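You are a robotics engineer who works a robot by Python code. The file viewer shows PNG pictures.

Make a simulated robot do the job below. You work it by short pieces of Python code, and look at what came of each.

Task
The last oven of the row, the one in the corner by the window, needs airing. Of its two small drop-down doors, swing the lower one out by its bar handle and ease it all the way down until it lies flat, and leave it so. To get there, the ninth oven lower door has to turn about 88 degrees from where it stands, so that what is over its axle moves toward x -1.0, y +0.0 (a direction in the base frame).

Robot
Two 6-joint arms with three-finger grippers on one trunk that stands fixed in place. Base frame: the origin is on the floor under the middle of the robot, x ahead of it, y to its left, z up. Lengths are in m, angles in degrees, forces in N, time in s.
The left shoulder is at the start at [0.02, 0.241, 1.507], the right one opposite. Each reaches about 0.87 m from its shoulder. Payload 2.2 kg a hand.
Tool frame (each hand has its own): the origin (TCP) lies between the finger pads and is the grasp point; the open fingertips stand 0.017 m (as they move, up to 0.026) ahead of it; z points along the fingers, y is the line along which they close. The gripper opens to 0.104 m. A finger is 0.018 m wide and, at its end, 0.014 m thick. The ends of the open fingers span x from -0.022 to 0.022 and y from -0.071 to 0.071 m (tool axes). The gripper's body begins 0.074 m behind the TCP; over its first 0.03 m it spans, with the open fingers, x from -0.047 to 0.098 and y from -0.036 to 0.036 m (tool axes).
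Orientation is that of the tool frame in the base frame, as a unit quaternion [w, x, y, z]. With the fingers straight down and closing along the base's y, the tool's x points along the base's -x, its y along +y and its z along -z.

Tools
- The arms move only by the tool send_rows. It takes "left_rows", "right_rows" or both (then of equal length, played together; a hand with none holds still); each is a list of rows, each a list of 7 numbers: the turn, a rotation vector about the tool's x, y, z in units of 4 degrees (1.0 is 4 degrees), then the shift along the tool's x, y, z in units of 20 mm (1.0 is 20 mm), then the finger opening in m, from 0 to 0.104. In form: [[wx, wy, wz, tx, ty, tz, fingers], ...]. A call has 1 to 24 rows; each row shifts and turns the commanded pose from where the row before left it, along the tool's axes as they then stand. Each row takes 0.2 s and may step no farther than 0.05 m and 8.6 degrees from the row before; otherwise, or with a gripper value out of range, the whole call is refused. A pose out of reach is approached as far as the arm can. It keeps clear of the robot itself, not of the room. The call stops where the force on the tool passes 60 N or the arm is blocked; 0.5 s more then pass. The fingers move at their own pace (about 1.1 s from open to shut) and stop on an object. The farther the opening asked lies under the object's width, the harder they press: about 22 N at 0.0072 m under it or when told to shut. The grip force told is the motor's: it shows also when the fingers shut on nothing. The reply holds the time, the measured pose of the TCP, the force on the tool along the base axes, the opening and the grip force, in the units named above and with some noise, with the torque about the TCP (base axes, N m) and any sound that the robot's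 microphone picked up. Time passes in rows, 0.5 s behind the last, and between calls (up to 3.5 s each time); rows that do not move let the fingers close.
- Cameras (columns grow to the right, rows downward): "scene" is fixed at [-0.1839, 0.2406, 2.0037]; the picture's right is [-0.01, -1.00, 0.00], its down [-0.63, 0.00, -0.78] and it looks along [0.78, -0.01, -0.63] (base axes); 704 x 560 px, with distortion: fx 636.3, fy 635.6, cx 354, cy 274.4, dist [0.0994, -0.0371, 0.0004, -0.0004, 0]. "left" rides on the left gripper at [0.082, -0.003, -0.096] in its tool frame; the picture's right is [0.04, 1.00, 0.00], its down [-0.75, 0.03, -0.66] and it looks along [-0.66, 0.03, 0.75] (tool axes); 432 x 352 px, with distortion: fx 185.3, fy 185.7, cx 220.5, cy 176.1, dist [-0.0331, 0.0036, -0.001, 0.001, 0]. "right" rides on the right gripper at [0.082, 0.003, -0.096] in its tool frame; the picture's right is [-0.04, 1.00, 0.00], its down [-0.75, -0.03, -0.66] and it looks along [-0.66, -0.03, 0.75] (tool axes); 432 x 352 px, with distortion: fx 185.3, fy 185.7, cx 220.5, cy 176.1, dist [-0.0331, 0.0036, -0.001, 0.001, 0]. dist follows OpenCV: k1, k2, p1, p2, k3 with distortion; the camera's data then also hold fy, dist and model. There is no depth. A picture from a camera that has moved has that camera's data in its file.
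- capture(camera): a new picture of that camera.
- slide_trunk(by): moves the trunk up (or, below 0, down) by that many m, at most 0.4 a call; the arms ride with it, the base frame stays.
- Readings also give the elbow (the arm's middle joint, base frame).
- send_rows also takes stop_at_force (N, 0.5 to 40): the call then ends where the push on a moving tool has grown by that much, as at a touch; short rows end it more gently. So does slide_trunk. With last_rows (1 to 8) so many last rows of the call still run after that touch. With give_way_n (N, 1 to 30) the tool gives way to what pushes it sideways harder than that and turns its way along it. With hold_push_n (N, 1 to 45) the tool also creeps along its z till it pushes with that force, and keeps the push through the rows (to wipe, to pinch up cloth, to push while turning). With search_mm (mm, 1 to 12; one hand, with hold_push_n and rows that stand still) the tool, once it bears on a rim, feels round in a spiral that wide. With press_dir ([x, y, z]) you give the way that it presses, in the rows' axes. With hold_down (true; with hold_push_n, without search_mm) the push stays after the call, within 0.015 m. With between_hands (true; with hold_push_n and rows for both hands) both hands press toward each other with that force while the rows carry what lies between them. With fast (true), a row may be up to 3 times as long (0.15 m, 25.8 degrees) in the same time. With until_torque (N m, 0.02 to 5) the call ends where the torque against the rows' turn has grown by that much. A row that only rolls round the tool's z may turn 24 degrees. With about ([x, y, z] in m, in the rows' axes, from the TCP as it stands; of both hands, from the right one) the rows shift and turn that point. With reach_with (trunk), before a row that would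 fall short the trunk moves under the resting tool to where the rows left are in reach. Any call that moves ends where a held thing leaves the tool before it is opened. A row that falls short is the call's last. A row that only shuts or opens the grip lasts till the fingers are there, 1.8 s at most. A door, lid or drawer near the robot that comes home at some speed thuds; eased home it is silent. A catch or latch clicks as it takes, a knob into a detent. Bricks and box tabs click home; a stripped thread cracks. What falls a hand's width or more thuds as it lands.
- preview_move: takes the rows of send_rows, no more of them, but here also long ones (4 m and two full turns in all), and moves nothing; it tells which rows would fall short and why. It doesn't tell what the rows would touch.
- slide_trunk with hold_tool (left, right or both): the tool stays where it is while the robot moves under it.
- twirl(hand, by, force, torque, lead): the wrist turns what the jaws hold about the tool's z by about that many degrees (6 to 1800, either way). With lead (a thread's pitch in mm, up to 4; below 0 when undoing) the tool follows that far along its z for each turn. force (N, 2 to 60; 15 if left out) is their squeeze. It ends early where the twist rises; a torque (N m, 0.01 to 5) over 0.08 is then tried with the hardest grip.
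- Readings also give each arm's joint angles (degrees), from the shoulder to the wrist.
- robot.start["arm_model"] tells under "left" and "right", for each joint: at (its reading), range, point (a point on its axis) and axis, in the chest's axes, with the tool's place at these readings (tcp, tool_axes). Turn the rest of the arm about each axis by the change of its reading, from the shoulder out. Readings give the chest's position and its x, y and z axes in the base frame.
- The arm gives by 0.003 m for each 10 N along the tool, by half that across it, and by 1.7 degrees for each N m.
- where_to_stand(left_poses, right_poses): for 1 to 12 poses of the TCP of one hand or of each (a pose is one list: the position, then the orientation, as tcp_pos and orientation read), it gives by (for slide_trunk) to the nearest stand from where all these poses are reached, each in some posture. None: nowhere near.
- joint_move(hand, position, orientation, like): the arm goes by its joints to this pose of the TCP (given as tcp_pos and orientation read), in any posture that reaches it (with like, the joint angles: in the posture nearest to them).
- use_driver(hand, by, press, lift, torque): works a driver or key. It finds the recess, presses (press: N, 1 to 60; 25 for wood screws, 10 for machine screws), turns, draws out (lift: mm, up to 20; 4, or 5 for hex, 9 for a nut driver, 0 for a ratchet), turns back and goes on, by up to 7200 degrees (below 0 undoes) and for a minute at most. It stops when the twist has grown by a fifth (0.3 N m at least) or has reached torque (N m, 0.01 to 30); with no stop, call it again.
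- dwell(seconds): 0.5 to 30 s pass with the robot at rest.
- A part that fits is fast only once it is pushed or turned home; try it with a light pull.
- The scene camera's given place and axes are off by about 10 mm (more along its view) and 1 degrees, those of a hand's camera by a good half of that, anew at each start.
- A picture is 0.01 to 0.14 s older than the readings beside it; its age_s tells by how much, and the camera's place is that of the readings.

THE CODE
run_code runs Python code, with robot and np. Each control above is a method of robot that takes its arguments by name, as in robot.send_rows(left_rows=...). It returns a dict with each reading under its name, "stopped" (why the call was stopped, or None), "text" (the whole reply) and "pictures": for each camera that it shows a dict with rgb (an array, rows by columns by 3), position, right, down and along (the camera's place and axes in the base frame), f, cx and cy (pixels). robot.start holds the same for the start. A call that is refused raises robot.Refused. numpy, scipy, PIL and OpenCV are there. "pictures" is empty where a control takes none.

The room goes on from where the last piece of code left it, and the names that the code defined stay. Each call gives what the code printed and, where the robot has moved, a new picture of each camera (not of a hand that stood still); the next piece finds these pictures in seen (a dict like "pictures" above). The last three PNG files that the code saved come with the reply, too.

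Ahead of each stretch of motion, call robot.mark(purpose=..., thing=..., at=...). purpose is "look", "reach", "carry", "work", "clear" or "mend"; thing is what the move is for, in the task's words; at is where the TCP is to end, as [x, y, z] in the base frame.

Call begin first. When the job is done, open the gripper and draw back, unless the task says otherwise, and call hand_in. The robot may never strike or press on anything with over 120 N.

Request:
begin()

```text
The code runs in /workdir/runs/start0.
t: 0.0
left_tcp_pos: [0.346, 0.5343, 1.5601]
left_orientation: [0.0, 0.001, 1.0, 0.0]
left_ft_force: [0.2, -0.5, -0.4]
left_wrist_torque: [0.0, 0.02, -0.02]
left_width: 0.1041
left_finger_force: 0.1
left_joint angles: [5.3, 128.6, 0.0, 89.6, 128.6, -95.5, -0.3]
left_elbow: [0.0301, 0.5094, 1.7227]
right_tcp_pos: [0.5156, -0.2411, 1.1169]
right_orientation: [0.0, 0.001, 1.0, 0.0]
right_ft_force: [0.5, -0.1, -0.8]
right_wrist_torque: [0.01, -0.01, -0.01]
right_width: 0.1039
right_finger_force: 0.1
right_joint angles: [29.4, 0.0, 0.0, 85.6, 0.0, -115.0, 0.0]
right_elbow: [0.2131, -0.24, 1.2248]
trunk travel left (down, up): [-0.699, 0.043]
chest position: [0.0007, 0.0001, 1.5062]
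chest axes: [[1.0, 0.0, -0.0008], [0.0, 1.0, -0.0002], [0.0008, 0.0002, 1.0]]
at 0 s; pictures: scene, right, left
```

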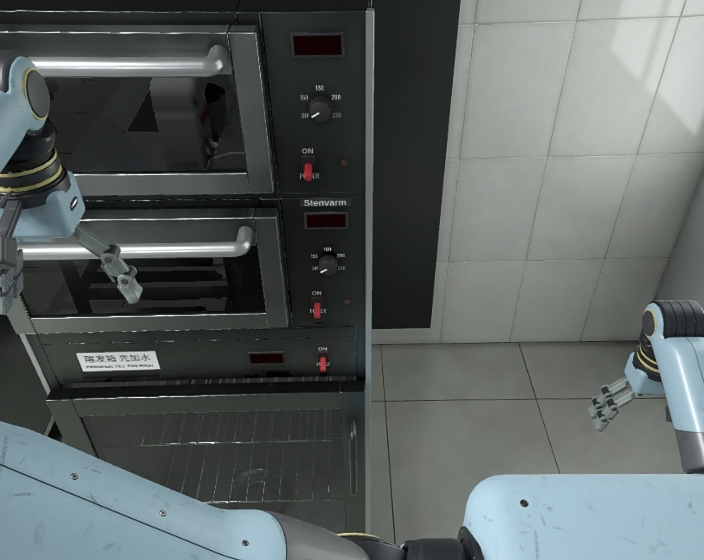

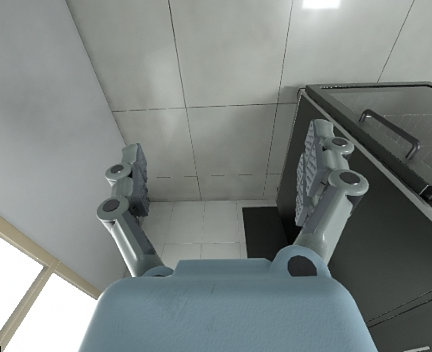

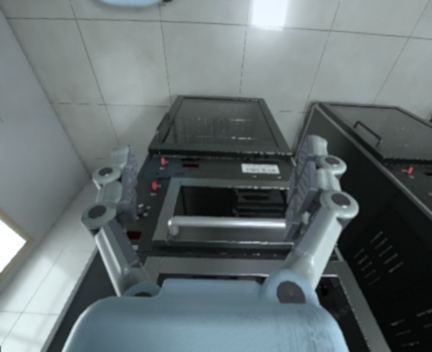

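```python
from PIL import Image
import cv2, json
s=robot.start
for k,v in s.items():
    if k not in('pictures','text'): print(k,v)
for c,p in s['pictures'].items():
    print(c,{k:v for k,v in p.items() if k!='rgb'})
P0=s['pictures']
Image.fromarray(P0['scene']['rgb']).crop((0,0,400,420)).resize((1200,1260),Image.LANCZOS).save('a.png')
Image.fromarray(P0['left']['rgb']).resize((1296,1056),Image.LANCZOS).save('b.png')
Image.fromarray(P0['right']['rgb']).resize((1296,1056),Image.LANCZOS).save('c.png')
```

```text
stopped None
t 0.0
left_tcp_pos [0.346, 0.5343, 1.5601]
left_orientation [0.0, 0.001, 1.0, 0.0]
left_ft_force [0.2, -0.5, -0.4]
left_wrist_torque [0.0, 0.02, -0.02]
left_width 0.1041
left_finger_force 0.1
left_joint angles [5.3, 128.6, 0.0, 89.6, 128.6, -95.5, -0.3]
left_elbow [0.0301, 0.5094, 1.7227]
right_tcp_pos [0.5156, -0.2411, 1.1169]
right_orientation [0.0, 0.001, 1.0, 0.0]
right_ft_force [0.5, -0.1, -0.8]
right_wrist_torque [0.01, -0.01, -0.01]
right_width 0.1039
right_finger_force 0.1
right_joint angles [29.4, 0.0, 0.0, 85.6, 0.0, -115.0, 0.0]
right_elbow [0.2131, -0.24, 1.2248]
trunk travel left (down, up) [-0.699, 0.043]
chest position [0.0007, 0.0001, 1.5062]
chest axes [[1.0, 0.0, -0.0008], [0.0, 1.0, -0.0002], [0.0008, 0.0002, 1.0]]
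arm_model {'left': {'at': [5.28, 128.58, 0.0, 89.63, 128.56, -95.47, -0.3], 'range': [[-66.0, 170.0], [-23.0, 147.0], [0.0, 0.0], [2.0, 144.0], [-164.0, 164.0], [-115.0, 115.0], [-172.0, 172.0]], 'point': [[0.0195, 0.1699, 0.0003], [0.0195, 0.2409, 0.0003], [0.0136, 0.3214, 0.0642], [0.0301, 0.5092, 0.2162], [0.129, 0.5335, 0.2449], [0.3434, 0.5346, 0.2656], [0.3435, 0.5346, 0.2106]], 'axis': [[0.0, -1.0, -0.0002], [0.9957, 0.0, 0.0923], [0.0, 0.0, 0.0], [0.0721, 0.6237, -0.7783], [-0.9953, -0.005, -0.0963], [0.005, -1.0, -0.0001], [-0.001, -0.0001, 1.0]], 'slides': [False, False, False, False, False, False, False], 'tcp': [0.3436, 0.5346, 0.0535], 'tool_axes': [[-1.0, 0.0002, -0.001], [0.0002, 1.0, 0.0001], [0.001, 0.0001, -1.0]]}, 'right': {'at': [29.39, 0.0, 0.0, 85.65, 0.0, -115.0, 0.0], 'range': [[-66.0, 170.0], [-23.0, 147.0], [0.0, 0.0], [2.0, 144.0], [-164.0, 164.0], [-115.0, 115.0], [-172.0, 172.0]], 'point': [[0.0195, -0.1705, 0.0002], [0.0195, -0.2415, 0.0002], [0.0701, -0.2414, -0.0895], [0.2145, -0.2414, -0.2838], [0.3193, -0.2414, -0.2685], [0.5144, -0.2414, -0.1772], [0.5145, -0.2414, -0.2322]], 'axis': [[0.0, -1.0, -0.0002], [-0.8712, 0.0001, -0.491], [0.0, 0.0, 0.0], [0.0, -1.0, -0.0002], [0.9059, -0.0001, 0.4235], [0.0, -1.0, -0.0001], [0.0009, 0.0001, -1.0]], 'slides': [False, False, False, False, False, False, False], 'tcp': [0.5146, -0.2414, -0.3894], 'tool_axes': [[-1.0, 0.0001, -0.0009], [0.0001, 1.0, 0.0001], [0.0009, 0.0001, -1.0]]}}
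scene {'position': array([-0.1839,  0.2406,  2.0037]), 'right': array([-0.0076, -1.    ,  0.    ]), 'down': array([-0.6258,  0.0048, -0.78  ]), 'along': array([ 0.7799, -0.0059, -0.6258]), 'f': 636.3, 'cx': 354.0, 'cy': 274.4, 'fy': 635.6, 'dist': array([ 0.0994, -0.0371,  0.0004, -0.0004,  0.    ]), 'model': 'radial', 'age_s': 0.107}
right {'position': array([ 0.4337, -0.238 ,  1.2122]), 'right': array([ 4.030e-02,  9.992e-01, -1.000e-04]), 'down': array([ 0.7529, -0.0303,  0.6575]), 'along': array([ 0.657 , -0.0266, -0.7535]), 'f': 185.3, 'cx': 220.5, 'cy': 176.1, 'fy': 185.7, 'dist': array([-0.0331,  0.0036, -0.001 ,  0.001 ,  0.    ]), 'model': 'radial', 'age_s': 0.028}
left {'position': array([0.2632, 0.5324, 1.6558]), 'right': array([-3.920e-02,  9.992e-01,  7.000e-04]), 'down': array([0.7534, 0.0291, 0.6569]), 'along': array([ 0.6564,  0.0263, -0.754 ]), 'f': 185.3, 'cx': 220.5, 'cy': 176.1, 'fy': 185.7, 'dist': array([-0.0331,  0.0036, -0.001 ,  0.001 ,  0.    ]), 'model': 'radial', 'age_s': 0.016}
at 0 s; pictures: a.png, b.png, c.png
```

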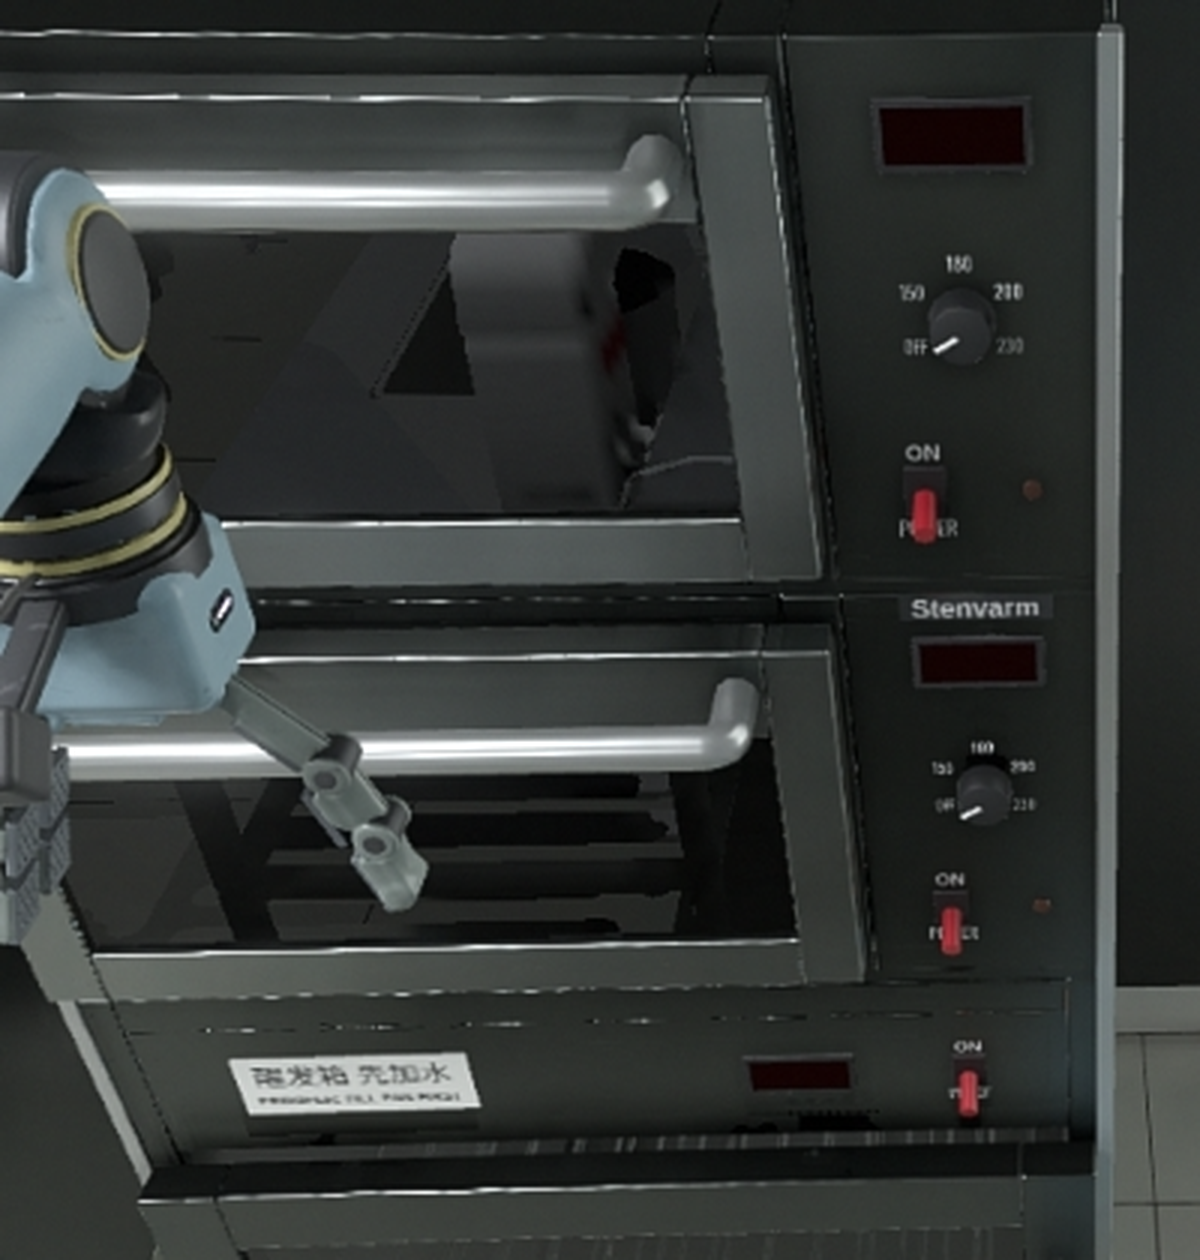

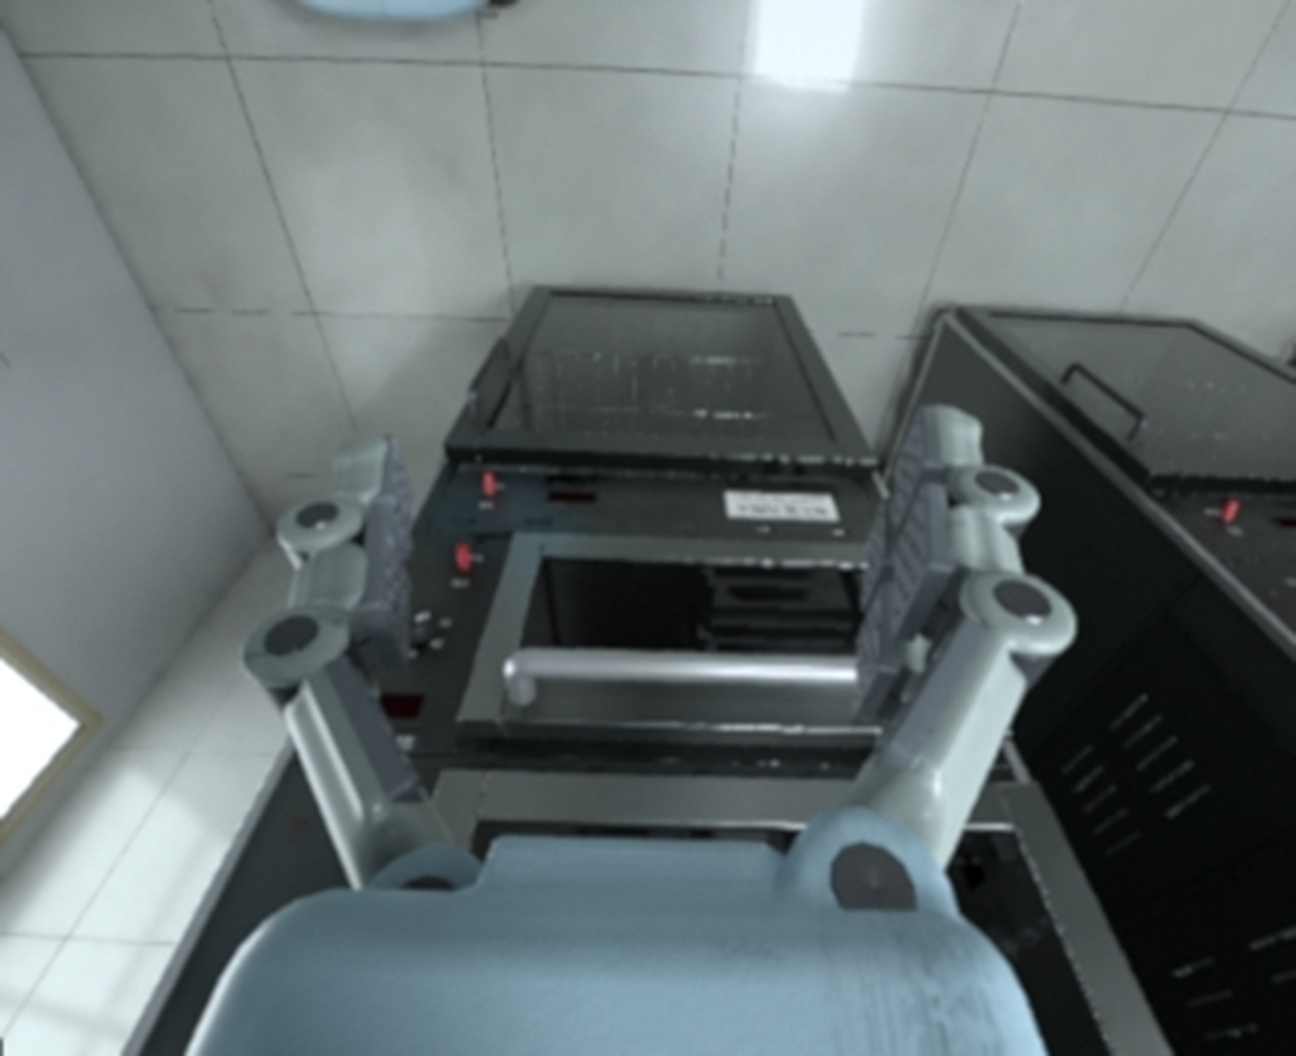

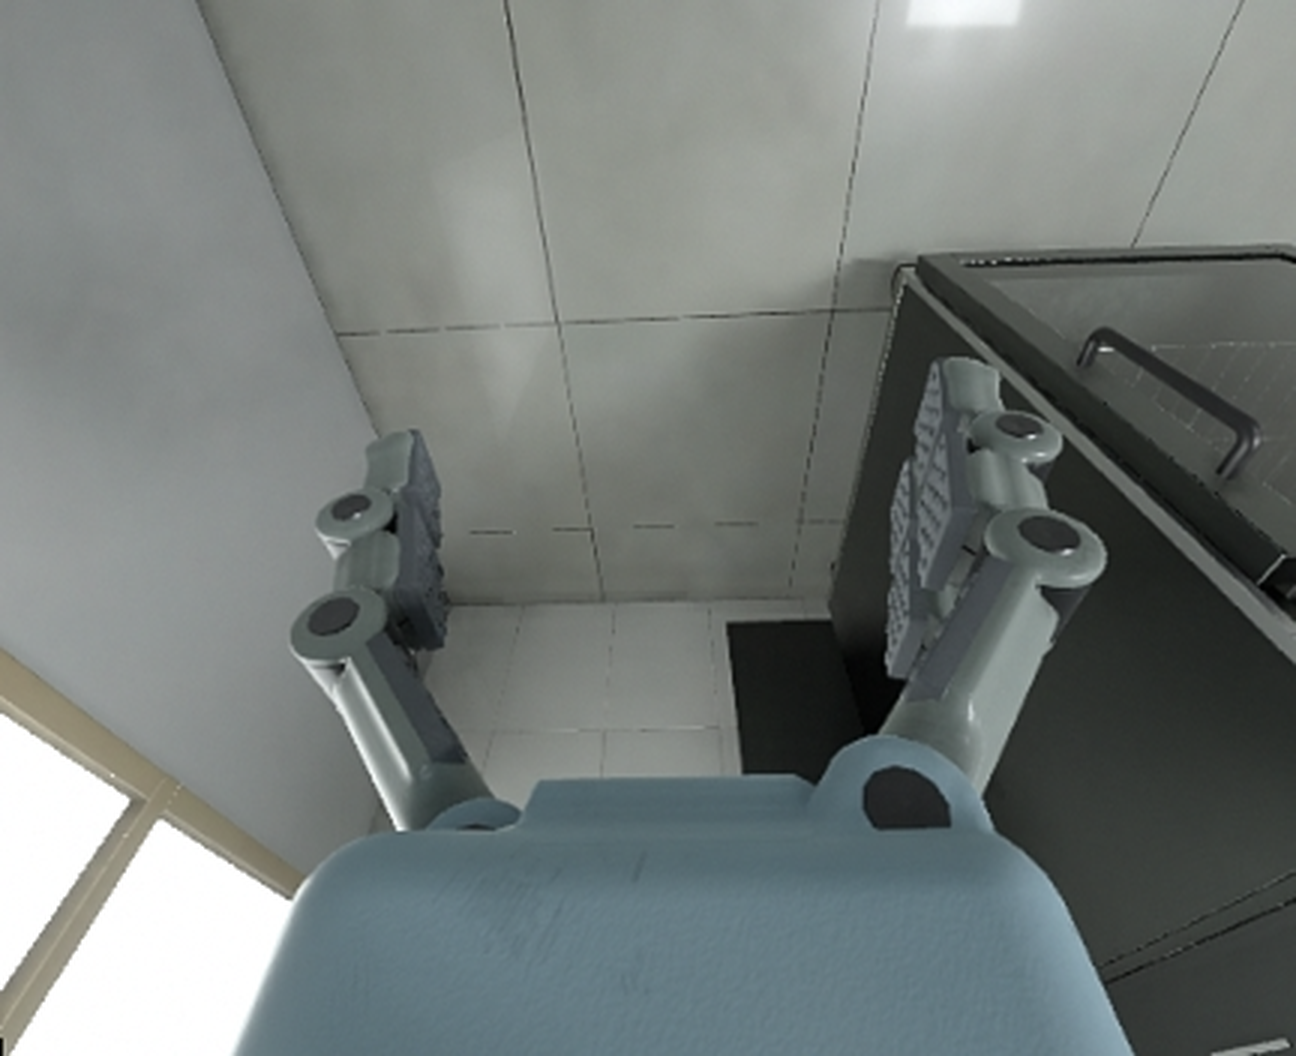

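```python
from scipy.spatial.transform import Rotation as Rot
def KK(p): return np.array([[p['f'],0,p['cx']],[0,p['fy'],p['cy']],[0,0,1.]])
def RR(p): return np.array([p['right'],p['down'],p['along']]).T
def ray(p,u,v):
    n=cv2.undistortPoints(np.array([[[u,v]]],float),KK(p),np.array(p['dist']))[0,0]
    d=RR(p)@np.array([n[0],n[1],1]);return np.array(p['position']),d/np.linalg.norm(d)
def proj(p,X):
    Xc=(np.atleast_2d(X)-p['position'])@RR(p)
    return cv2.projectPoints(Xc.astype(float),np.zeros(3),np.zeros(3),KK(p),np.array(p['dist']))[0][:,0]
def tri(rs):
    A=np.zeros((3,3));b=np.zeros(3)
    for o,d in rs:
        M=np.eye(3)-np.outer(d,d);A+=M;b+=M@o
    X=np.linalg.solve(A,b)
    return X,[np.linalg.norm(np.cross(X-o,d)) for o,d in rs]
def z3(u,v,k=3): return ((u+.5)/k-.5,(v+.5)/k-.5)
C={'sw2':((951,930),(463,557)),'sw3':((968,1093),(489,485)),'lTL':((229,1060),(838,521)),'lTR':((466,1053),(727,518)),'lBR':((482,1106),(724,491)),'lBL':((247,1115),(832,494)),
'dTR':((831,655),(457,722)),'dBR':((864,981),(513,534)),'elbow':((733,745),(518,662)),'winBR':((797,941),(541,558)),'hbase':((737,700),(523,692)),'disp3':((799,1075),(572,497)),'prTL':((140,1201),(877,459)),'prTR':((1094,1175),(445,446)),'uBR':((820,578),(440,770))}
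for k,(a,b) in C.items():
    X,e=tri([ray(P0['scene'],*z3(*a)),ray(P0['left'],*z3(*b))]);print(k,X.round(4),np.round(e,4))
Image.fromarray(P0['left']['rgb']).crop((120,130,340,290)).resize((1320,960),Image.BICUBIC).save('b.png')
Image.fromarray(P0['scene']['rgb']).crop((180,180,380,350)).resize((1200,1020),Image.BICUBIC).save('a.png')
Image.fromarray(P0['scene']['rgb']).crop((0,180,200,410)).resize((1000,1150),Image.BICUBIC).save('c.png')
```

```text
sw2 [0.7437 0.3069 1.169 ] [0.0018 0.0018]
sw3 [0.7508 0.3007 1.0101] [0.0004 0.0004]
lTL [0.8016 0.827  1.0028] [0.0033 0.0033]
lTR [0.7696 0.6473 1.0406] [0.0035 0.0035]
lBR [0.7606 0.6446 0.9929] [0.0006 0.0006]
lBL [0.779  0.8184 0.9674] [0.0008 0.0008]
dTR [0.7266 0.3657 1.3966] [0.0008 0.0008]
dBR [0.7292 0.3642 1.139 ] [0.0008 0.0008]
elbow [0.6844 0.4196 1.3621] [0.0025 0.0025]
winBR [0.7328 0.4049 1.1739] [0.001 0.001]
hbase [0.7199 0.4209 1.3691] [0.0017 0.0017]
disp3 [0.7638 0.4205 1.016 ] [0.0005 0.0005]
prTL [0.7473 0.8964 0.9133] [0.0005 0.0005]
prTR [0.7452 0.212  0.9251] [0.0032 0.0032]
uBR [0.7217 0.3664 1.4467] [0.004 0.004]
at 0 s; pictures: b.png, a.png, c.png
```

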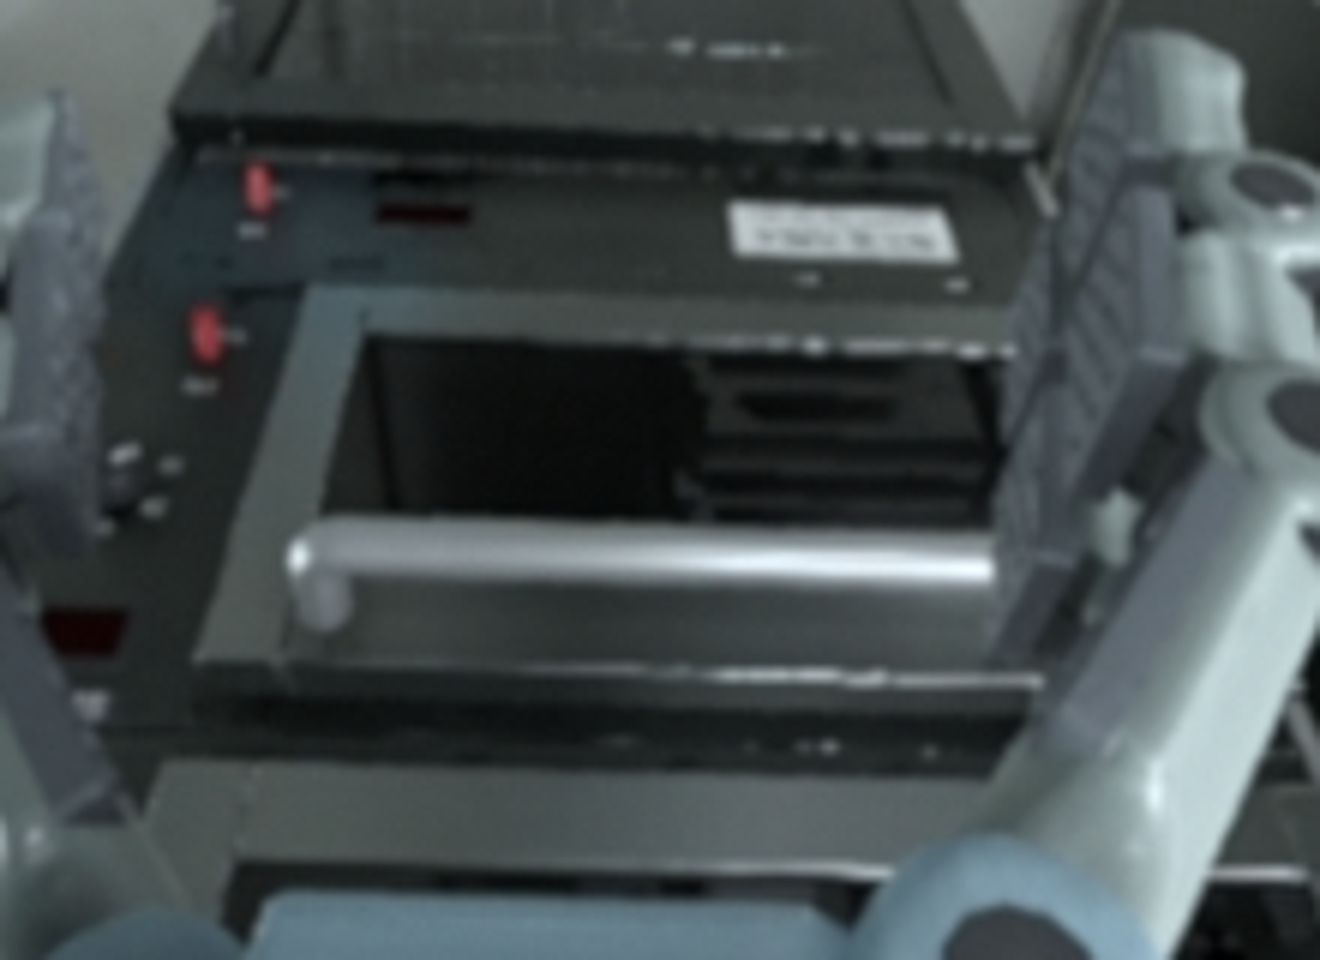

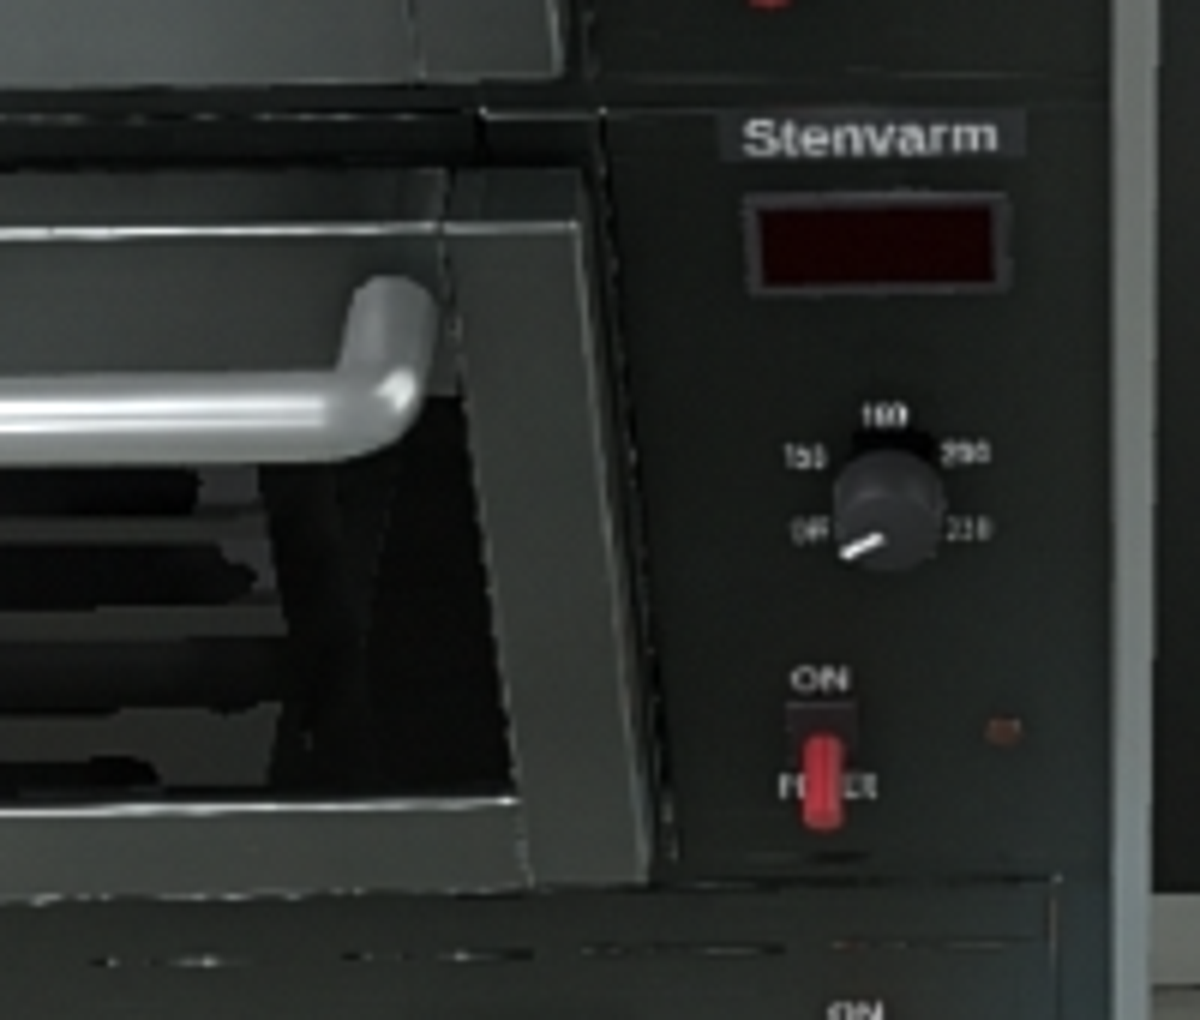

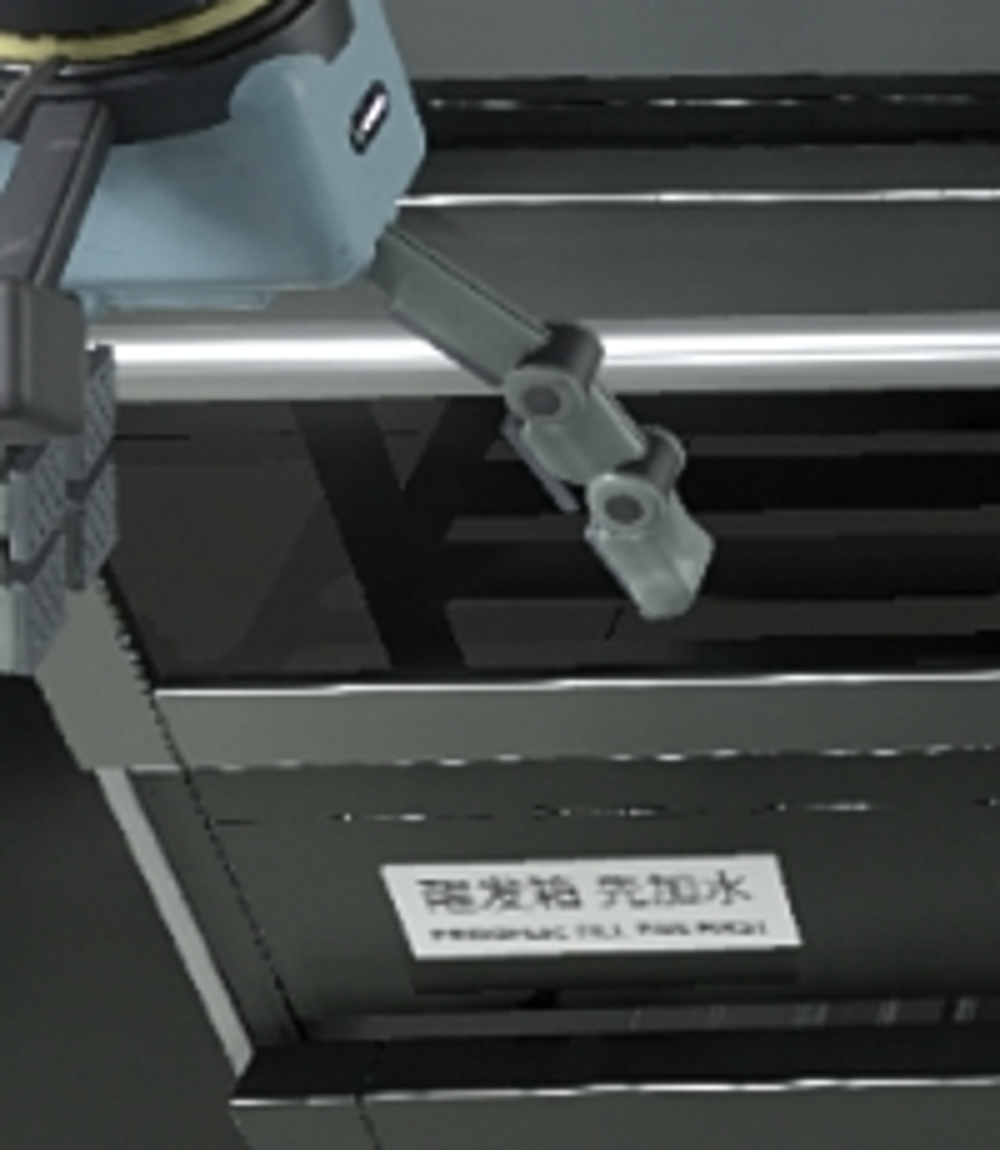

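```python
from scipy.optimize import least_squares
M=s['arm_model']['left']
q0=np.array(M['at']);rng=np.array(M['range']);pts=np.array(M['point']);axs=np.array(M['axis'])
act=[0,1,3,4,5,6]
def fk(q,full=False):
    R=np.eye(3);t=np.zeros(3);J=[]
    for i in range(7):
        J.append(R@pts[i]+t)
        if i==2: continue
        Ri=Rot.from_rotvec(axs[i]/np.linalg.norm(axs[i])*np.radians(q[i]-q0[i])).as_matrix()
        t=t+R@(pts[i]-Ri@pts[i]);R=R@Ri
    p=R@np.array(M['tcp'])+t;Rt=R@np.array(M['tool_axes']).T
    return (p,Rt,np.array(J)) if full else (p,Rt)
def ik(p,R,chest,qi):
    def f(x):
        q=np.zeros(7);q[act]=x
        a,b=fk(q)
        return np.r_[(a+chest-p),0.2*Rot.from_matrix(b@R.T).as_rotvec()]
    x0=np.clip(np.array(qi,float)[act],rng[act,0]+.01,rng[act,1]-.01)
    r=least_squares(f,x0,bounds=(rng[act,0],rng[act,1]),x_scale=50)
    q=np.zeros(7);q[act]=r.x
    return q,np.linalg.norm(r.fun)
def Rtool(pitch,sg):
    a=np.radians(pitch);z=np.array([np.cos(a),0,-np.sin(a)]);x=np.array([0,sg,0.]);return np.array([x,np.cross(z,x),z]).T
def quat(R):
    q=Rot.from_matrix(R).as_quat();return [q[3],q[0],q[1],q[2]]
def Rq(q): return Rot.from_quat([q[1],q[2],q[3],q[0]]).as_matrix()
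H=np.array([0.745,0,1.14]);B=np.array([0.68,0.55,1.36])
def arc(th,B,H):
    Hh=np.array([H[0],B[1],H[2]]);return Hh+Rot.from_rotvec([0,-np.radians(th),0]).apply(B-Hh)
rs=np.random.RandomState(0)
for dz in (0,-0.15,-0.25,-0.35):
  ch=np.array([0.0007,0,1.5062+dz])
  for sg in (1,-1):
    sols=[]
    for k in range(14):
        q,e=ik(B,Rtool(35,sg),ch,rs.uniform(rng[:,0],rng[:,1]))
        if e<1e-3 and not any(np.abs(q-u).max()<3 for u in sols): sols.append(q)
    for q in sols:
        print('dz',dz,'sg',sg)
        for th in range(0,89,11):
            q,e=ik(arc(th,B,H),Rtool(35-th,sg),ch,q)
            if th%22==0: print('   ',th,q.round(0),round(e,4),'elbow',(fk(q,1)[2][3]+ch).round(2))
for sg in (1,-1):
    print(robot.where_to_stand(left_poses=[list(arc(th,B,H))+quat(Rtool(35-th,sg)) for th in range(0,89,11)]))
```

```text
dz 0 sg 1
    0 [  46.   40.    0.   70. -136.   66.   76.] 0.0 elbow [0.23 0.46 1.35]
    22 [   9.   57.    0.   91. -125.   23.   92.] 0.0 elbow [0.08 0.53 1.33]
    44 [  -6.   51.    0.   85. -140.  -18.  101.] 0.0 elbow [0.03 0.51 1.29]
    66 [   7.   33.    0.   51. -164.  -59.  112.] 0.0055 elbow [0.08 0.43 1.22]
    88 [  23.   23.    0.   15. -164.  -87.  113.] 0.0741 elbow [0.17 0.37 1.23]
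dz 0 sg 1
    0 [ -52.  140.    0.   70. -120.  -13.  172.] 0.0008 elbow [0.25 0.46 1.64]
    22 [-50. 123.   0.  91. -56. -38.  88.] 0.0 elbow [0.18 0.53 1.6 ]
    44 [-66. 120.   0.  93. -59. -71.  87.] 0.0295 elbow [0.19 0.54 1.55]
    66 [-66. 111.   0.  97. -68. -73.  83.] 0.1293 elbow [0.14 0.56 1.53]
    88 [-66. 106.   0.  97. -74. -72.  82.] 0.2417 elbow [0.12 0.57 1.52]
dz 0 sg 1
    0 [  46.   40.    0.   70.   44.  -66. -104.] 0.0 elbow [0.23 0.46 1.35]
    22 [  9.  57.   0.  91.  55. -23. -88.] 0.0 elbow [0.08 0.53 1.33]
    44 [  -6.   51.    0.   85. -140.  -18.  101.] 0.0 elbow [0.03 0.51 1.29]
    66 [   7.   33.    0.   51. -164.  -59.  112.] 0.0055 elbow [0.08 0.43 1.22]
    88 [  23.   23.    0.   15. -164.  -87.  113.] 0.0741 elbow [0.17 0.37 1.23]
dz 0 sg -1
    0 [ 46.  40.   0.  70.  44. -66.  76.] 0.0 elbow [0.23 0.46 1.35]
    22 [  9.  57.   0.  91.  55. -23.  92.] 0.0 elbow [0.08 0.53 1.33]
    44 [ -3.  53.   0.  90. -29.  -1. 172.] 0.0478 elbow [0.04 0.52 1.3 ]
    66 [  9.  32.   0.  48.  13.  62. 114.] 0.0 elbow [0.09 0.42 1.22]
    88 [ 26.  24.   0.  11.  11.  89. 114.] 0.0724 elbow [0.18 0.38 1.24]
dz 0 sg -1
    0 [  46.   40.    0.   70. -136.   66. -104.] 0.0 elbow [0.23 0.46 1.35]
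    22 [   9.   57.    0.   91. -125.   23.  -88.] 0.0 elbow [0.08 0.53 1.33]
    44 [  -6.   51.    0.   85. -140.  -18.  -78.] 0.0 elbow [0.03 0.51 1.29]
    66 [   7.   33.    0.   51. -164.  -59.  -68.] 0.0056 elbow [0.08 0.43 1.22]
    88 [  23.   23.    0.   15. -164.  -87.  -67.] 0.0741 elbow [0.17 0.37 1.23]
dz 0 sg -1
    0 [-52. 140.   0.  70.  60.  13. 172.] 0.0008 elbow [0.25 0.46 1.64]
    22 [-50. 123.   0.  91. 124.  38.  88.] 0.0 elbow [0.18 0.53 1.6 ]
    44 [-66. 120.   0.  93. 121.  71.  87.] 0.0296 elbow [0.19 0.54 1.55]
    66 [-66. 111.   0.  97. 112.  73.  83.] 0.1294 elbow [0.14 0.56 1.53]
    88 [-66. 106.   0.  97. 106.  72.  82.] 0.2418 elbow [0.12 0.57 1.52]
dz 0 sg -1
    0 [ -52.  140.    0.   70. -122.  -13.   -6.] 0.0 elbow [0.25 0.46 1.64]
    22 [-50. 123.   0.  91. -56. -38. -92.] 0.0 elbow [0.18 0.53 1.6 ]
    44 [-66. 120.   0.  93. -59. -71. -93.] 0.0295 elbow [0.19 0.54 1.55]
    66 [-66. 111.   0.  97. -68. -73. -97.] 0.1293 elbow [0.14 0.56 1.53]
    88 [-66. 106.   0.  97. -74. -72. -98.] 0.2417 elbow [0.12 0.57 1.52]
dz -0.15 sg 1
    0 [  67.   38.    0.   65. -143.   82.   75.] 0.0 elbow [0.28 0.45 1.28]
    22 [  23.   66.    0.   96. -121.   39.   99.] 0.0 elbow [0.1  0.55 1.24]
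    44 [-24.  90.   0. 102. -72. -35.  69.] 0.0024 elbow [0.05 0.58 1.34]
    66 [  -5.   49.    0.   84. -136.  -41.   97.] 0.0 elbow [0.03 0.5  1.13]
    88 [  21.   29.    0.   34. -164.  -83.  114.] 0.0074 elbow [0.16 0.41 1.09]
dz -0.15 sg 1
    0 [-38. 142.   0.  65.   5.  23.  48.] 0.0 elbow [0.21 0.45 1.55]
    22 [ -20.  114.    0.   96.  144.   11. -120.] 0.0 elbow [0.1  0.55 1.48]
    44 [ -24.   90.    0.  102.  108.   35. -111.] 0.0024 elbow [0.05 0.58 1.34]
    66 [ -5.  49.   0.  84.  44.  41. -83.] 0.0 elbow [0.03 0.5  1.13]
    88 [ 27.  29.   0.  25.  12.  89. -64.] 0.0 elbow [0.18 0.41 1.1 ]
dz -0.15 sg -1
    0 [  67.   38.    0.   65. -143.   82. -105.] 0.0 elbow [0.28 0.45 1.28]
    22 [  23.   66.    0.   96. -121.   39.  -81.] 0.0 elbow [0.1  0.55 1.24]
    44 [ -24.   90.    0.  102.  -72.  -35. -111.] 0.0024 elbow [0.05 0.58 1.34]
    66 [  -5.   49.    0.   84. -136.  -41.  -83.] 0.0 elbow [0.03 0.5  1.13]
    88 [  21.   29.    0.   34. -164.  -83.  -66.] 0.0074 elbow [0.16 0.41 1.09]
dz -0.15 sg -1
    0 [ 67.  38.   0.  65.  37. -82.  75.] 0.0 elbow [0.28 0.45 1.28]
    22 [ 23.  66.   0.  96.  59. -39.  99.] 0.0 elbow [0.1  0.55 1.24]
    44 [  1.  68.   0. 100. -15. -11. 172.] 0.0424 elbow [0.05 0.56 1.23]
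    66 [ -1.  51.   0. 104. -38. -22. 172.] 0.1166 elbow [0.05 0.51 1.14]
    88 [ -1.  40.   0. 100. -50. -22. 172.] 0.1932 elbow [0.04 0.46 1.09]
dz -0.15 sg -1
    0 [ -38.  142.    0.   65.    5.   23. -132.] 0.0 elbow [0.21 0.45 1.55]
    22 [ -20.  114.    0.   96.  -36.  -11. -120.] 0.0 elbow [0.1  0.55 1.48]
    44 [ -24.   90.    0.  102.  -72.  -35. -111.] 0.0024 elbow [0.05 0.58 1.34]
    66 [  -5.   49.    0.   84. -136.  -41.  -83.] 0.0 elbow [0.03 0.5  1.13]
    88 [  21.   29.    0.   34. -164.  -83.  -66.] 0.0074 elbow [0.16 0.41 1.09]
dz -0.25 sg 1
    0 [-36. 146.   0.  53.   1.  37.  56.] 0.0 elbow [0.21 0.43 1.47]
    22 [-11. 120.   0.  93.  47.  -3. -17.] 0.0 elbow [0.08 0.54 1.42]
    44 [ -8.  90.   0. 103. -56. -24.  54.] 0.0272 elbow [0.05 0.58 1.25]
    66 [ -12.   68.    0.   97. -105.  -40.   80.] 0.0 elbow [0.02 0.56 1.12]
    88 [  12.   37.    0.   63. -154.  -65.  108.] 0.0 elbow [0.11 0.45 0.99]
dz -0.25 sg 1
    0 [  85.   34.    0.   53. -151.   88.   70.] 0.0 elbow [0.31 0.43 1.26]
    22 [  44.   60.    0.   93. -122.   58.   93.] 0.0 elbow [0.16 0.54 1.15]
    44 [   7.   79.    0.   99. -164.    8.  153.] 0.0418 elbow [0.06 0.58 1.2 ]
    66 [ -12.   68.    0.   97. -105.  -40.   80.] 0.0 elbow [0.02 0.56 1.12]
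    88 [  12.   37.    0.   63. -154.  -65.  108.] 0.0 elbow [0.11 0.45 0.99]
dz -0.25 sg 1
    0 [  85.   34.    0.   53.   29.  -88. -110.] 0.0 elbow [0.31 0.43 1.26]
    22 [ 44.  60.   0.  93.  58. -58. -87.] 0.0 elbow [0.16 0.54 1.15]
    44 [ -8.  90.   0. 103. -56. -24.  54.] 0.0272 elbow [0.05 0.58 1.25]
    66 [ -12.   68.    0.   97. -105.  -40.   80.] 0.0 elbow [0.02 0.56 1.12]
    88 [  12.   37.    0.   63. -154.  -65.  108.] 0.0 elbow [0.11 0.45 0.99]
dz -0.25 sg -1
    0 [ 85.  34.   0.  53.  29. -88.  70.] 0.0 elbow [0.31 0.43 1.26]
    22 [ 44.  60.   0.  93.  58. -58.  93.] 0.0 elbow [0.16 0.54 1.15]
    44 [  6.  79.   0. 102.  -4. -14. 172.] 0.038 elbow [0.06 0.58 1.19]
    66 [  5.  56.   0. 108. -34. -28. 172.] 0.1032 elbow [0.07 0.52 1.07]
    88 [  2.  42.   0. 107. -51. -30. 172.] 0.1707 elbow [0.06 0.47 1.  ]
dz -0.25 sg -1
    0 [ -36.  146.    0.   53.    1.   37. -124.] 0.0 elbow [0.21 0.43 1.47]
    22 [ -11.  120.    0.   93.   22.   -3. -172.] 0.0028 elbow [0.08 0.54 1.42]
    44 [  -8.   90.    0.  103.  -56.  -24. -126.] 0.0272 elbow [0.05 0.58 1.25]
    66 [ -12.   68.    0.   97. -105.  -40. -100.] 0.0 elbow [0.02 0.56 1.12]
    88 [  12.   37.    0.   63. -154.  -65.  -72.] 0.0 elbow [0.11 0.45 0.99]
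dz -0.25 sg -1
    0 [  85.   34.    0.   53. -151.   88. -110.] 0.0 elbow [0.31 0.43 1.26]
    22 [  44.   60.    0.   93. -122.   58.  -87.] 0.0 elbow [0.16 0.54 1.15]
    44 [   7.   79.    0.   99. -164.    8.  -27.] 0.0418 elbow [0.06 0.58 1.2 ]
    66 [ -12.   68.    0.   97. -105.  -40. -100.] 0.0 elbow [0.02 0.56 1.12]
    88 [  12.   37.    0.   63. -154.  -65.  -72.] 0.0 elbow [0.11 0.45 0.99]
dz -0.35 sg 1
    0 [ 114.   28.    0.   18.   14.  -80. -117.] 0.0 elbow [0.28 0.4  1.31]
    22 [ 67.  50.   0.  84.  51. -76. -94.] 0.0 elbow [0.24 0.5  1.1 ]
    44 [ 12.  90.   0. 103.  12. -14. -12.] 0.0244 elbow [0.05 0.58 1.16]
    66 [-18.  90.   0. 102. -80. -52.  74.] 0.0132 elbow [0.05 0.58 1.15]
    88 [   8.   47.    0.   80. -139.  -52.   99.] 0.0 elbow [0.08 0.49 0.93]
dz -0.35 sg -1
    0 [114.  28.   0.  18.  14. -80.  63.] 0.0 elbow [0.28 0.4  1.31]
    22 [ 67.  50.   0.  84.  51. -76.  86.] 0.0 elbow [0.24 0.5  1.1 ]
    44 [ 12.  90.   0. 103.  12. -14. 168.] 0.0244 elbow [0.05 0.58 1.16]
    66 [ 13.  63.   0. 108. -25. -27. 172.] 0.0869 elbow [0.09 0.55 1.01]
    88 [  9.  46.   0. 110. -48. -34. 172.] 0.1478 elbow [0.09 0.49 0.93]
{'stopped': None, 'text': 'by: None', 'by': None, 'pictures': {}}
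{'stopped': None, 'text': 'by: None', 'by': None, 'pictures': {}}
at 0 s; pictures: scene
```

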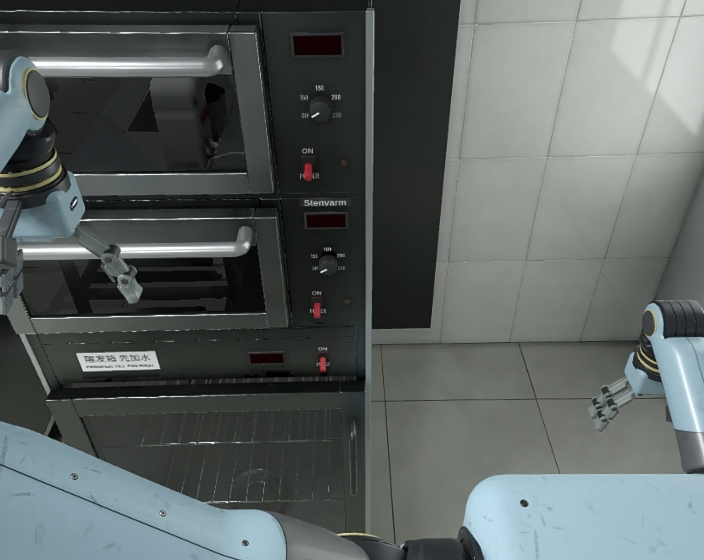

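```python
def onx(p,u,v,x):
    o,d=ray(p,u,v);return o+d*(x-o[0])/d[0]
def onz(p,u,v,z):
    o,d=ray(p,u,v);return o+d*(z-o[2])/d[2]
S=P0['scene'];L=P0['left']
def cs(u,v): a=z3(u,v,6);return a[0]+180,a[1]+180
def cl(u,v): a=z3(u,v,6);return a[0]+120,a[1]+130
for k,a,b in [('dTR',(580,226),(195,661)),('dTRback',(583,168),(197,712)),('dBR',(648,882),(306,286)),('winBR',(517,801),(364,335)),('base',(394,312),(325,604)),('bar',(330,416),(345,543))]:
    print(k,*[np.round(x,4) for x in tri([ray(S,*cs(*a)),ray(L,*cl(*b))])])
hb=onx(S,*cs(394,312),0.728);print('base',hb,'bar',onz(S,*cs(330,416),hb[2]))
print('bar edges',onx(S,*cs(300,370),0.68),onx(S,*cs(300,462),0.68), 'dia',92/6/636*np.linalg.norm(np.array([.68,.24,1.36])-S['position']))
print('door BL',onx(S,85/5,180+770/5,0.73),'bar left',onz(S,130/5,180+365/5,hb[2]))
def Rt2(pitch,yaw,sg):
    return Rot.from_rotvec([0,np.radians(pitch),0]).as_matrix()@Rot.from_rotvec([0,0,np.radians(yaw)]).as_matrix()@Rtool(0,sg)
# fast fk/ik
axn=axs/np.maximum(np.linalg.norm(axs,axis=1,keepdims=True),1e-9)
Ks=[np.array([[0,-a[2],a[1]],[a[2],0,-a[0]],[-a[1],a[0],0]]) for a in axn]
tcp0=np.array(M['tcp']);Rt0=np.array(M['tool_axes']).T
def fkj(q):
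    R=np.eye(3);t=np.zeros(3);Pj=[];Aj=[]
    for i in act:
        Pj.append(R@pts[i]+t);Aj.append(R@axn[i])
        a=np.radians(q[i]-q0[i]);Ri=np.eye(3)+np.sin(a)*Ks[i]+(1-np.cos(a))*Ks[i]@Ks[i]
        t=t+R@(pts[i]-Ri@pts[i]);R=R@Ri
    p=R@tcp0+t;Pj=np.array(Pj);Aj=np.array(Aj)
    return p,R@Rt0,np.vstack([np.cross(Aj,p-Pj).T,0.2*Aj.T]),Pj
def ik2(p,R,ch,q,n=40):
    q=np.array(q,float)
    for i in range(n):
        a,b,J,_=fkj(q)
        e=np.r_[p-ch-a,0.2*cv2.Rodrigues(R@b.T)[0][:,0]]
        if np.linalg.norm(e)<2e-4: break
        d=np.degrees(J.T@np.linalg.solve(J@J.T+1e-4*np.eye(6),e));d*=min(1,30/np.abs(d).max())
        q[act]+=d;q=np.clip(q,rng[:,0],rng[:,1])
    return q,np.linalg.norm(e),np.linalg.svd(J)[1][-1]
import itertools,time
t0=time.time();res=[]
seeds=[[60,35,0,70,a,b,c] for a,b in((40,-60),(-40,-60),(140,60),(-140,60)) for c in(-90,90)]+[[-30,135,0,70,a,b,c] for a,b in((0,30),(140,-30)) for c in(-90,90)]
for y,yaw,p0,dz,sg in itertools.product((0.5,0.56,0.62),(-15,0,15,28),(20,35),(-0.12,-0.2,-0.28),(1,-1)):
    B=np.array([0.68,y,1.36]);ch=np.array([0,0,1.5062+dz]);sols=[]
    for sd in seeds:
        q,e,sv=ik2(B,Rt2(p0,yaw,sg),ch,sd,20)
        if e<1e-3 and not any(np.abs(q-u).max()<5 for u in sols): sols.append(q)
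    for q in sols:
        Q=[q];svs=[];ok=True
        for th in range(5,91,5):
            q,e,sv=ik2(arc(th,B,H),Rt2(p0-th,yaw,sg),ch,q,15)
            if e>1e-3: ok=False;break
            Q.append(q);svs.append(sv)
        if ok:
            Q=np.array(Q);res.append((np.abs(np.diff(Q,axis=0)).max(),min(svs),np.minimum(Q-rng[:,0],rng[:,1]-Q)[:,act].min(),(y,yaw,p0,dz,sg),Q))
print(time.time()-t0)
res.sort(key=lambda r:r[0])
for r in res[:40]: print(round(r[0],1),round(r[1],3),round(r[2]),r[3],r[4][0].round(0),r[4][9].round(0),r[4][-1].round(0))
```

```text
dTR [0.7262 0.3661 1.3967] [0.0022 0.0022]
dTRback [0.7434 0.3664 1.4086] [0.0008 0.0008]
dBR [0.7268 0.3643 1.1404] [0.0016 0.0016]
winBR [0.7356 0.4048 1.1708] [0.0002 0.0002]
base [0.7194 0.4206 1.3708] [0.003 0.003]
bar [0.677  0.4339 1.3659] [0.0023 0.0023]
base [0.728      0.42237768 1.36850507] bar [0.67743299 0.43381375 1.36850507]
bar edges [0.68       0.44075469 1.38247025] [0.68       0.4446812  1.35051746] dia 0.025973737726979487
door BL [0.73       0.88343666 1.12699614] bar left [0.66758135 0.76732591 1.36850507]
5.094712018966675
13.9 0.059 26 (0.5, 28, 20, -0.28, 1) [ 72.  22.   0.  79.  -6. -81. -90.] [ 16.  46.   0. 118. -34. -49. -14.] [  18.   20.    0.   71. -134.  -69.   86.]
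14.4 0.056 24 (0.5, 28, 20, -0.2, 1) [ 60.  24.   0.  86.  -5. -77. -85.] [  8.  41.   0. 114. -50. -43.  -2.] [  22.   16.    0.   51. -140.  -82.   97.]
14.6 0.056 22 (0.5, 28, 35, -0.28, 1) [ 82.  19.   0.  67. -11. -91. -99.] [ 20.  52.   0. 122. -11. -60. -32.] [   9.   24.    0.   86. -123.  -54.   70.]
14.9 0.048 31 (0.56, 28, 35, -0.2, 1) [ 71.  27.   0.  70.  -2. -84. -97.] [  4.  63.   0. 113. -23. -49.  -6.] [  13.   25.    0.   63. -132.  -64.   89.]
14.9 0.055 32 (0.56, 28, 20, -0.28, 1) [ 74.  28.   0.  73.   0. -76. -92.] [ 12.  60.   0. 112. -34. -47.   3.] [  20.   26.    0.   64. -131.  -70.   92.]
15.1 0.056 24 (0.5, 28, 35, -0.2, 1) [ 69.  21.   0.  77.  -8. -89. -95.] [  9.  48.   0. 120. -24. -53. -23.] [  11.   19.    0.   70. -134.  -63.   83.]
15.9 0.044 26 (0.56, 28, 20, -0.2, 1) [ 61.  31.   0.  80.   3. -72. -86.] [  5.  53.   0. 108. -50. -43.  13.] [  26.   21.    0.   41. -138.  -83.  104.]
16.1 0.05 22 (0.5, 28, 35, -0.12, 1) [ 58.  23.   0.  82.  -6. -85. -90.] [  2.  41.   0. 114. -38. -45. -15.] [  18.   16.    0.   45. -142.  -77.   95.]
17.1 0.044 12 (0.5, 15, 20, -0.2, 1) [ 59.  31.   0.  86.  16. -76. -88.] [  1.  54.   0. 112. -57. -34.  18.] [  25.   20.    0.   40. -152.  -89.  105.]
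17.1 0.033 28 (0.56, 28, 35, -0.28, 1) [  84.   25.    0.   60.   -6.  -86. -101.] [ 12.  69.   0. 116.  -9. -53. -14.] [  10.   31.    0.   79. -119.  -56.   77.]
17.9 0.041 18 (0.5, 15, 20, -0.28, 1) [ 72.  28.   0.  79.  13. -81. -93.] [  7.  63.   0. 116. -38. -39.   7.] [  19.   24.    0.   64. -146.  -73.   96.]
18.2 0.035 17 (0.5, 15, 35, -0.2, 1) [ 70.  27.   0.  75.  11. -90. -97.] [ -1.  67.   0. 118. -25. -41.  -0.] [  11.   24.    0.   64. -147.  -66.   95.]
19.8 0.033 22 (0.56, 28, 35, -0.12, 1) [ 59.  29.   0.  76.   1. -79. -92.] [ -1.  53.   0. 108. -38. -42.  -1.] [  24.   21.    0.   33. -142.  -79.  104.]
20.0 0.04 34 (0.62, 28, 20, -0.28, 1) [ 77.  33.   0.  64.   5. -70. -96.] [  7.  71.   0. 104. -37. -43.  19.] [  24.   30.    0.   54. -130.  -72.  100.]
20.4 0.034 9 (0.5, 15, 35, -0.12, 1) [ 58.  29.   0.  81.  14. -84. -93.] [ -5.  54.   0. 112. -40. -33.   2.] [  22.   19.    0.   34. -155.  -84.  105.]
21.2 0.029 32 (0.62, 28, 35, -0.2, 1) [  74.   32.    0.   61.    3.  -78. -101.] [ -3.  76.   0. 105. -27. -44.  13.] [  18.   30.    0.   52. -132.  -66.   98.]
23.3 0.017 22 (0.5, 15, 35, -0.28, 1) [  83.   24.    0.   65.    6.  -93. -101.] [  6.  77.   0. 120. -10. -45.  -4.] [   8.   29.    0.   81. -136.  -55.   85.]
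29.3 0.019 20 (0.56, 15, 20, -0.28, 1) [ 75.  34.   0.  70.  19. -76. -98.] [ -2.  79.   0. 109. -47. -40.  35.] [  22.   29.    0.   55. -144.  -76.  103.]
30.0 0.006 13 (0.62, 28, 20, -0.2, 1) [ 64.  36.   0.  71.   9. -66. -90.] [  3.  61.   0. 100. -53. -41.  27.] [  39.   25.    0.   15. -142.  -90.  118.]
31.4 0.006 10 (0.56, 15, 20, -0.2, 1) [ 61.  37.   0.  78.  23. -70. -92.] [ -3.  64.   0. 105. -64. -35.  38.] [  38.   24.    0.   14. -154.  -98.  117.]
51.9 0.0 5 (0.5, 0, 20, -0.28, 1) [  74.   34.    0.   73.   34.  -80. -100.] [ -7.  85.   0. 111. -65. -36.  53.] [  22.   28.    0.   55. -159.  -81.  106.]
86.4 0.0 1 (0.5, 0, 20, -0.28, 1) [-26. 146.   0.  73.  16.  13.  41.] [  -7.   85.    0.  111.  115.   36. -127.] [ 22.  28.   0.  55.  21.  81. -74.]
at 0 s; pictures: none, as the robot has not moved
```

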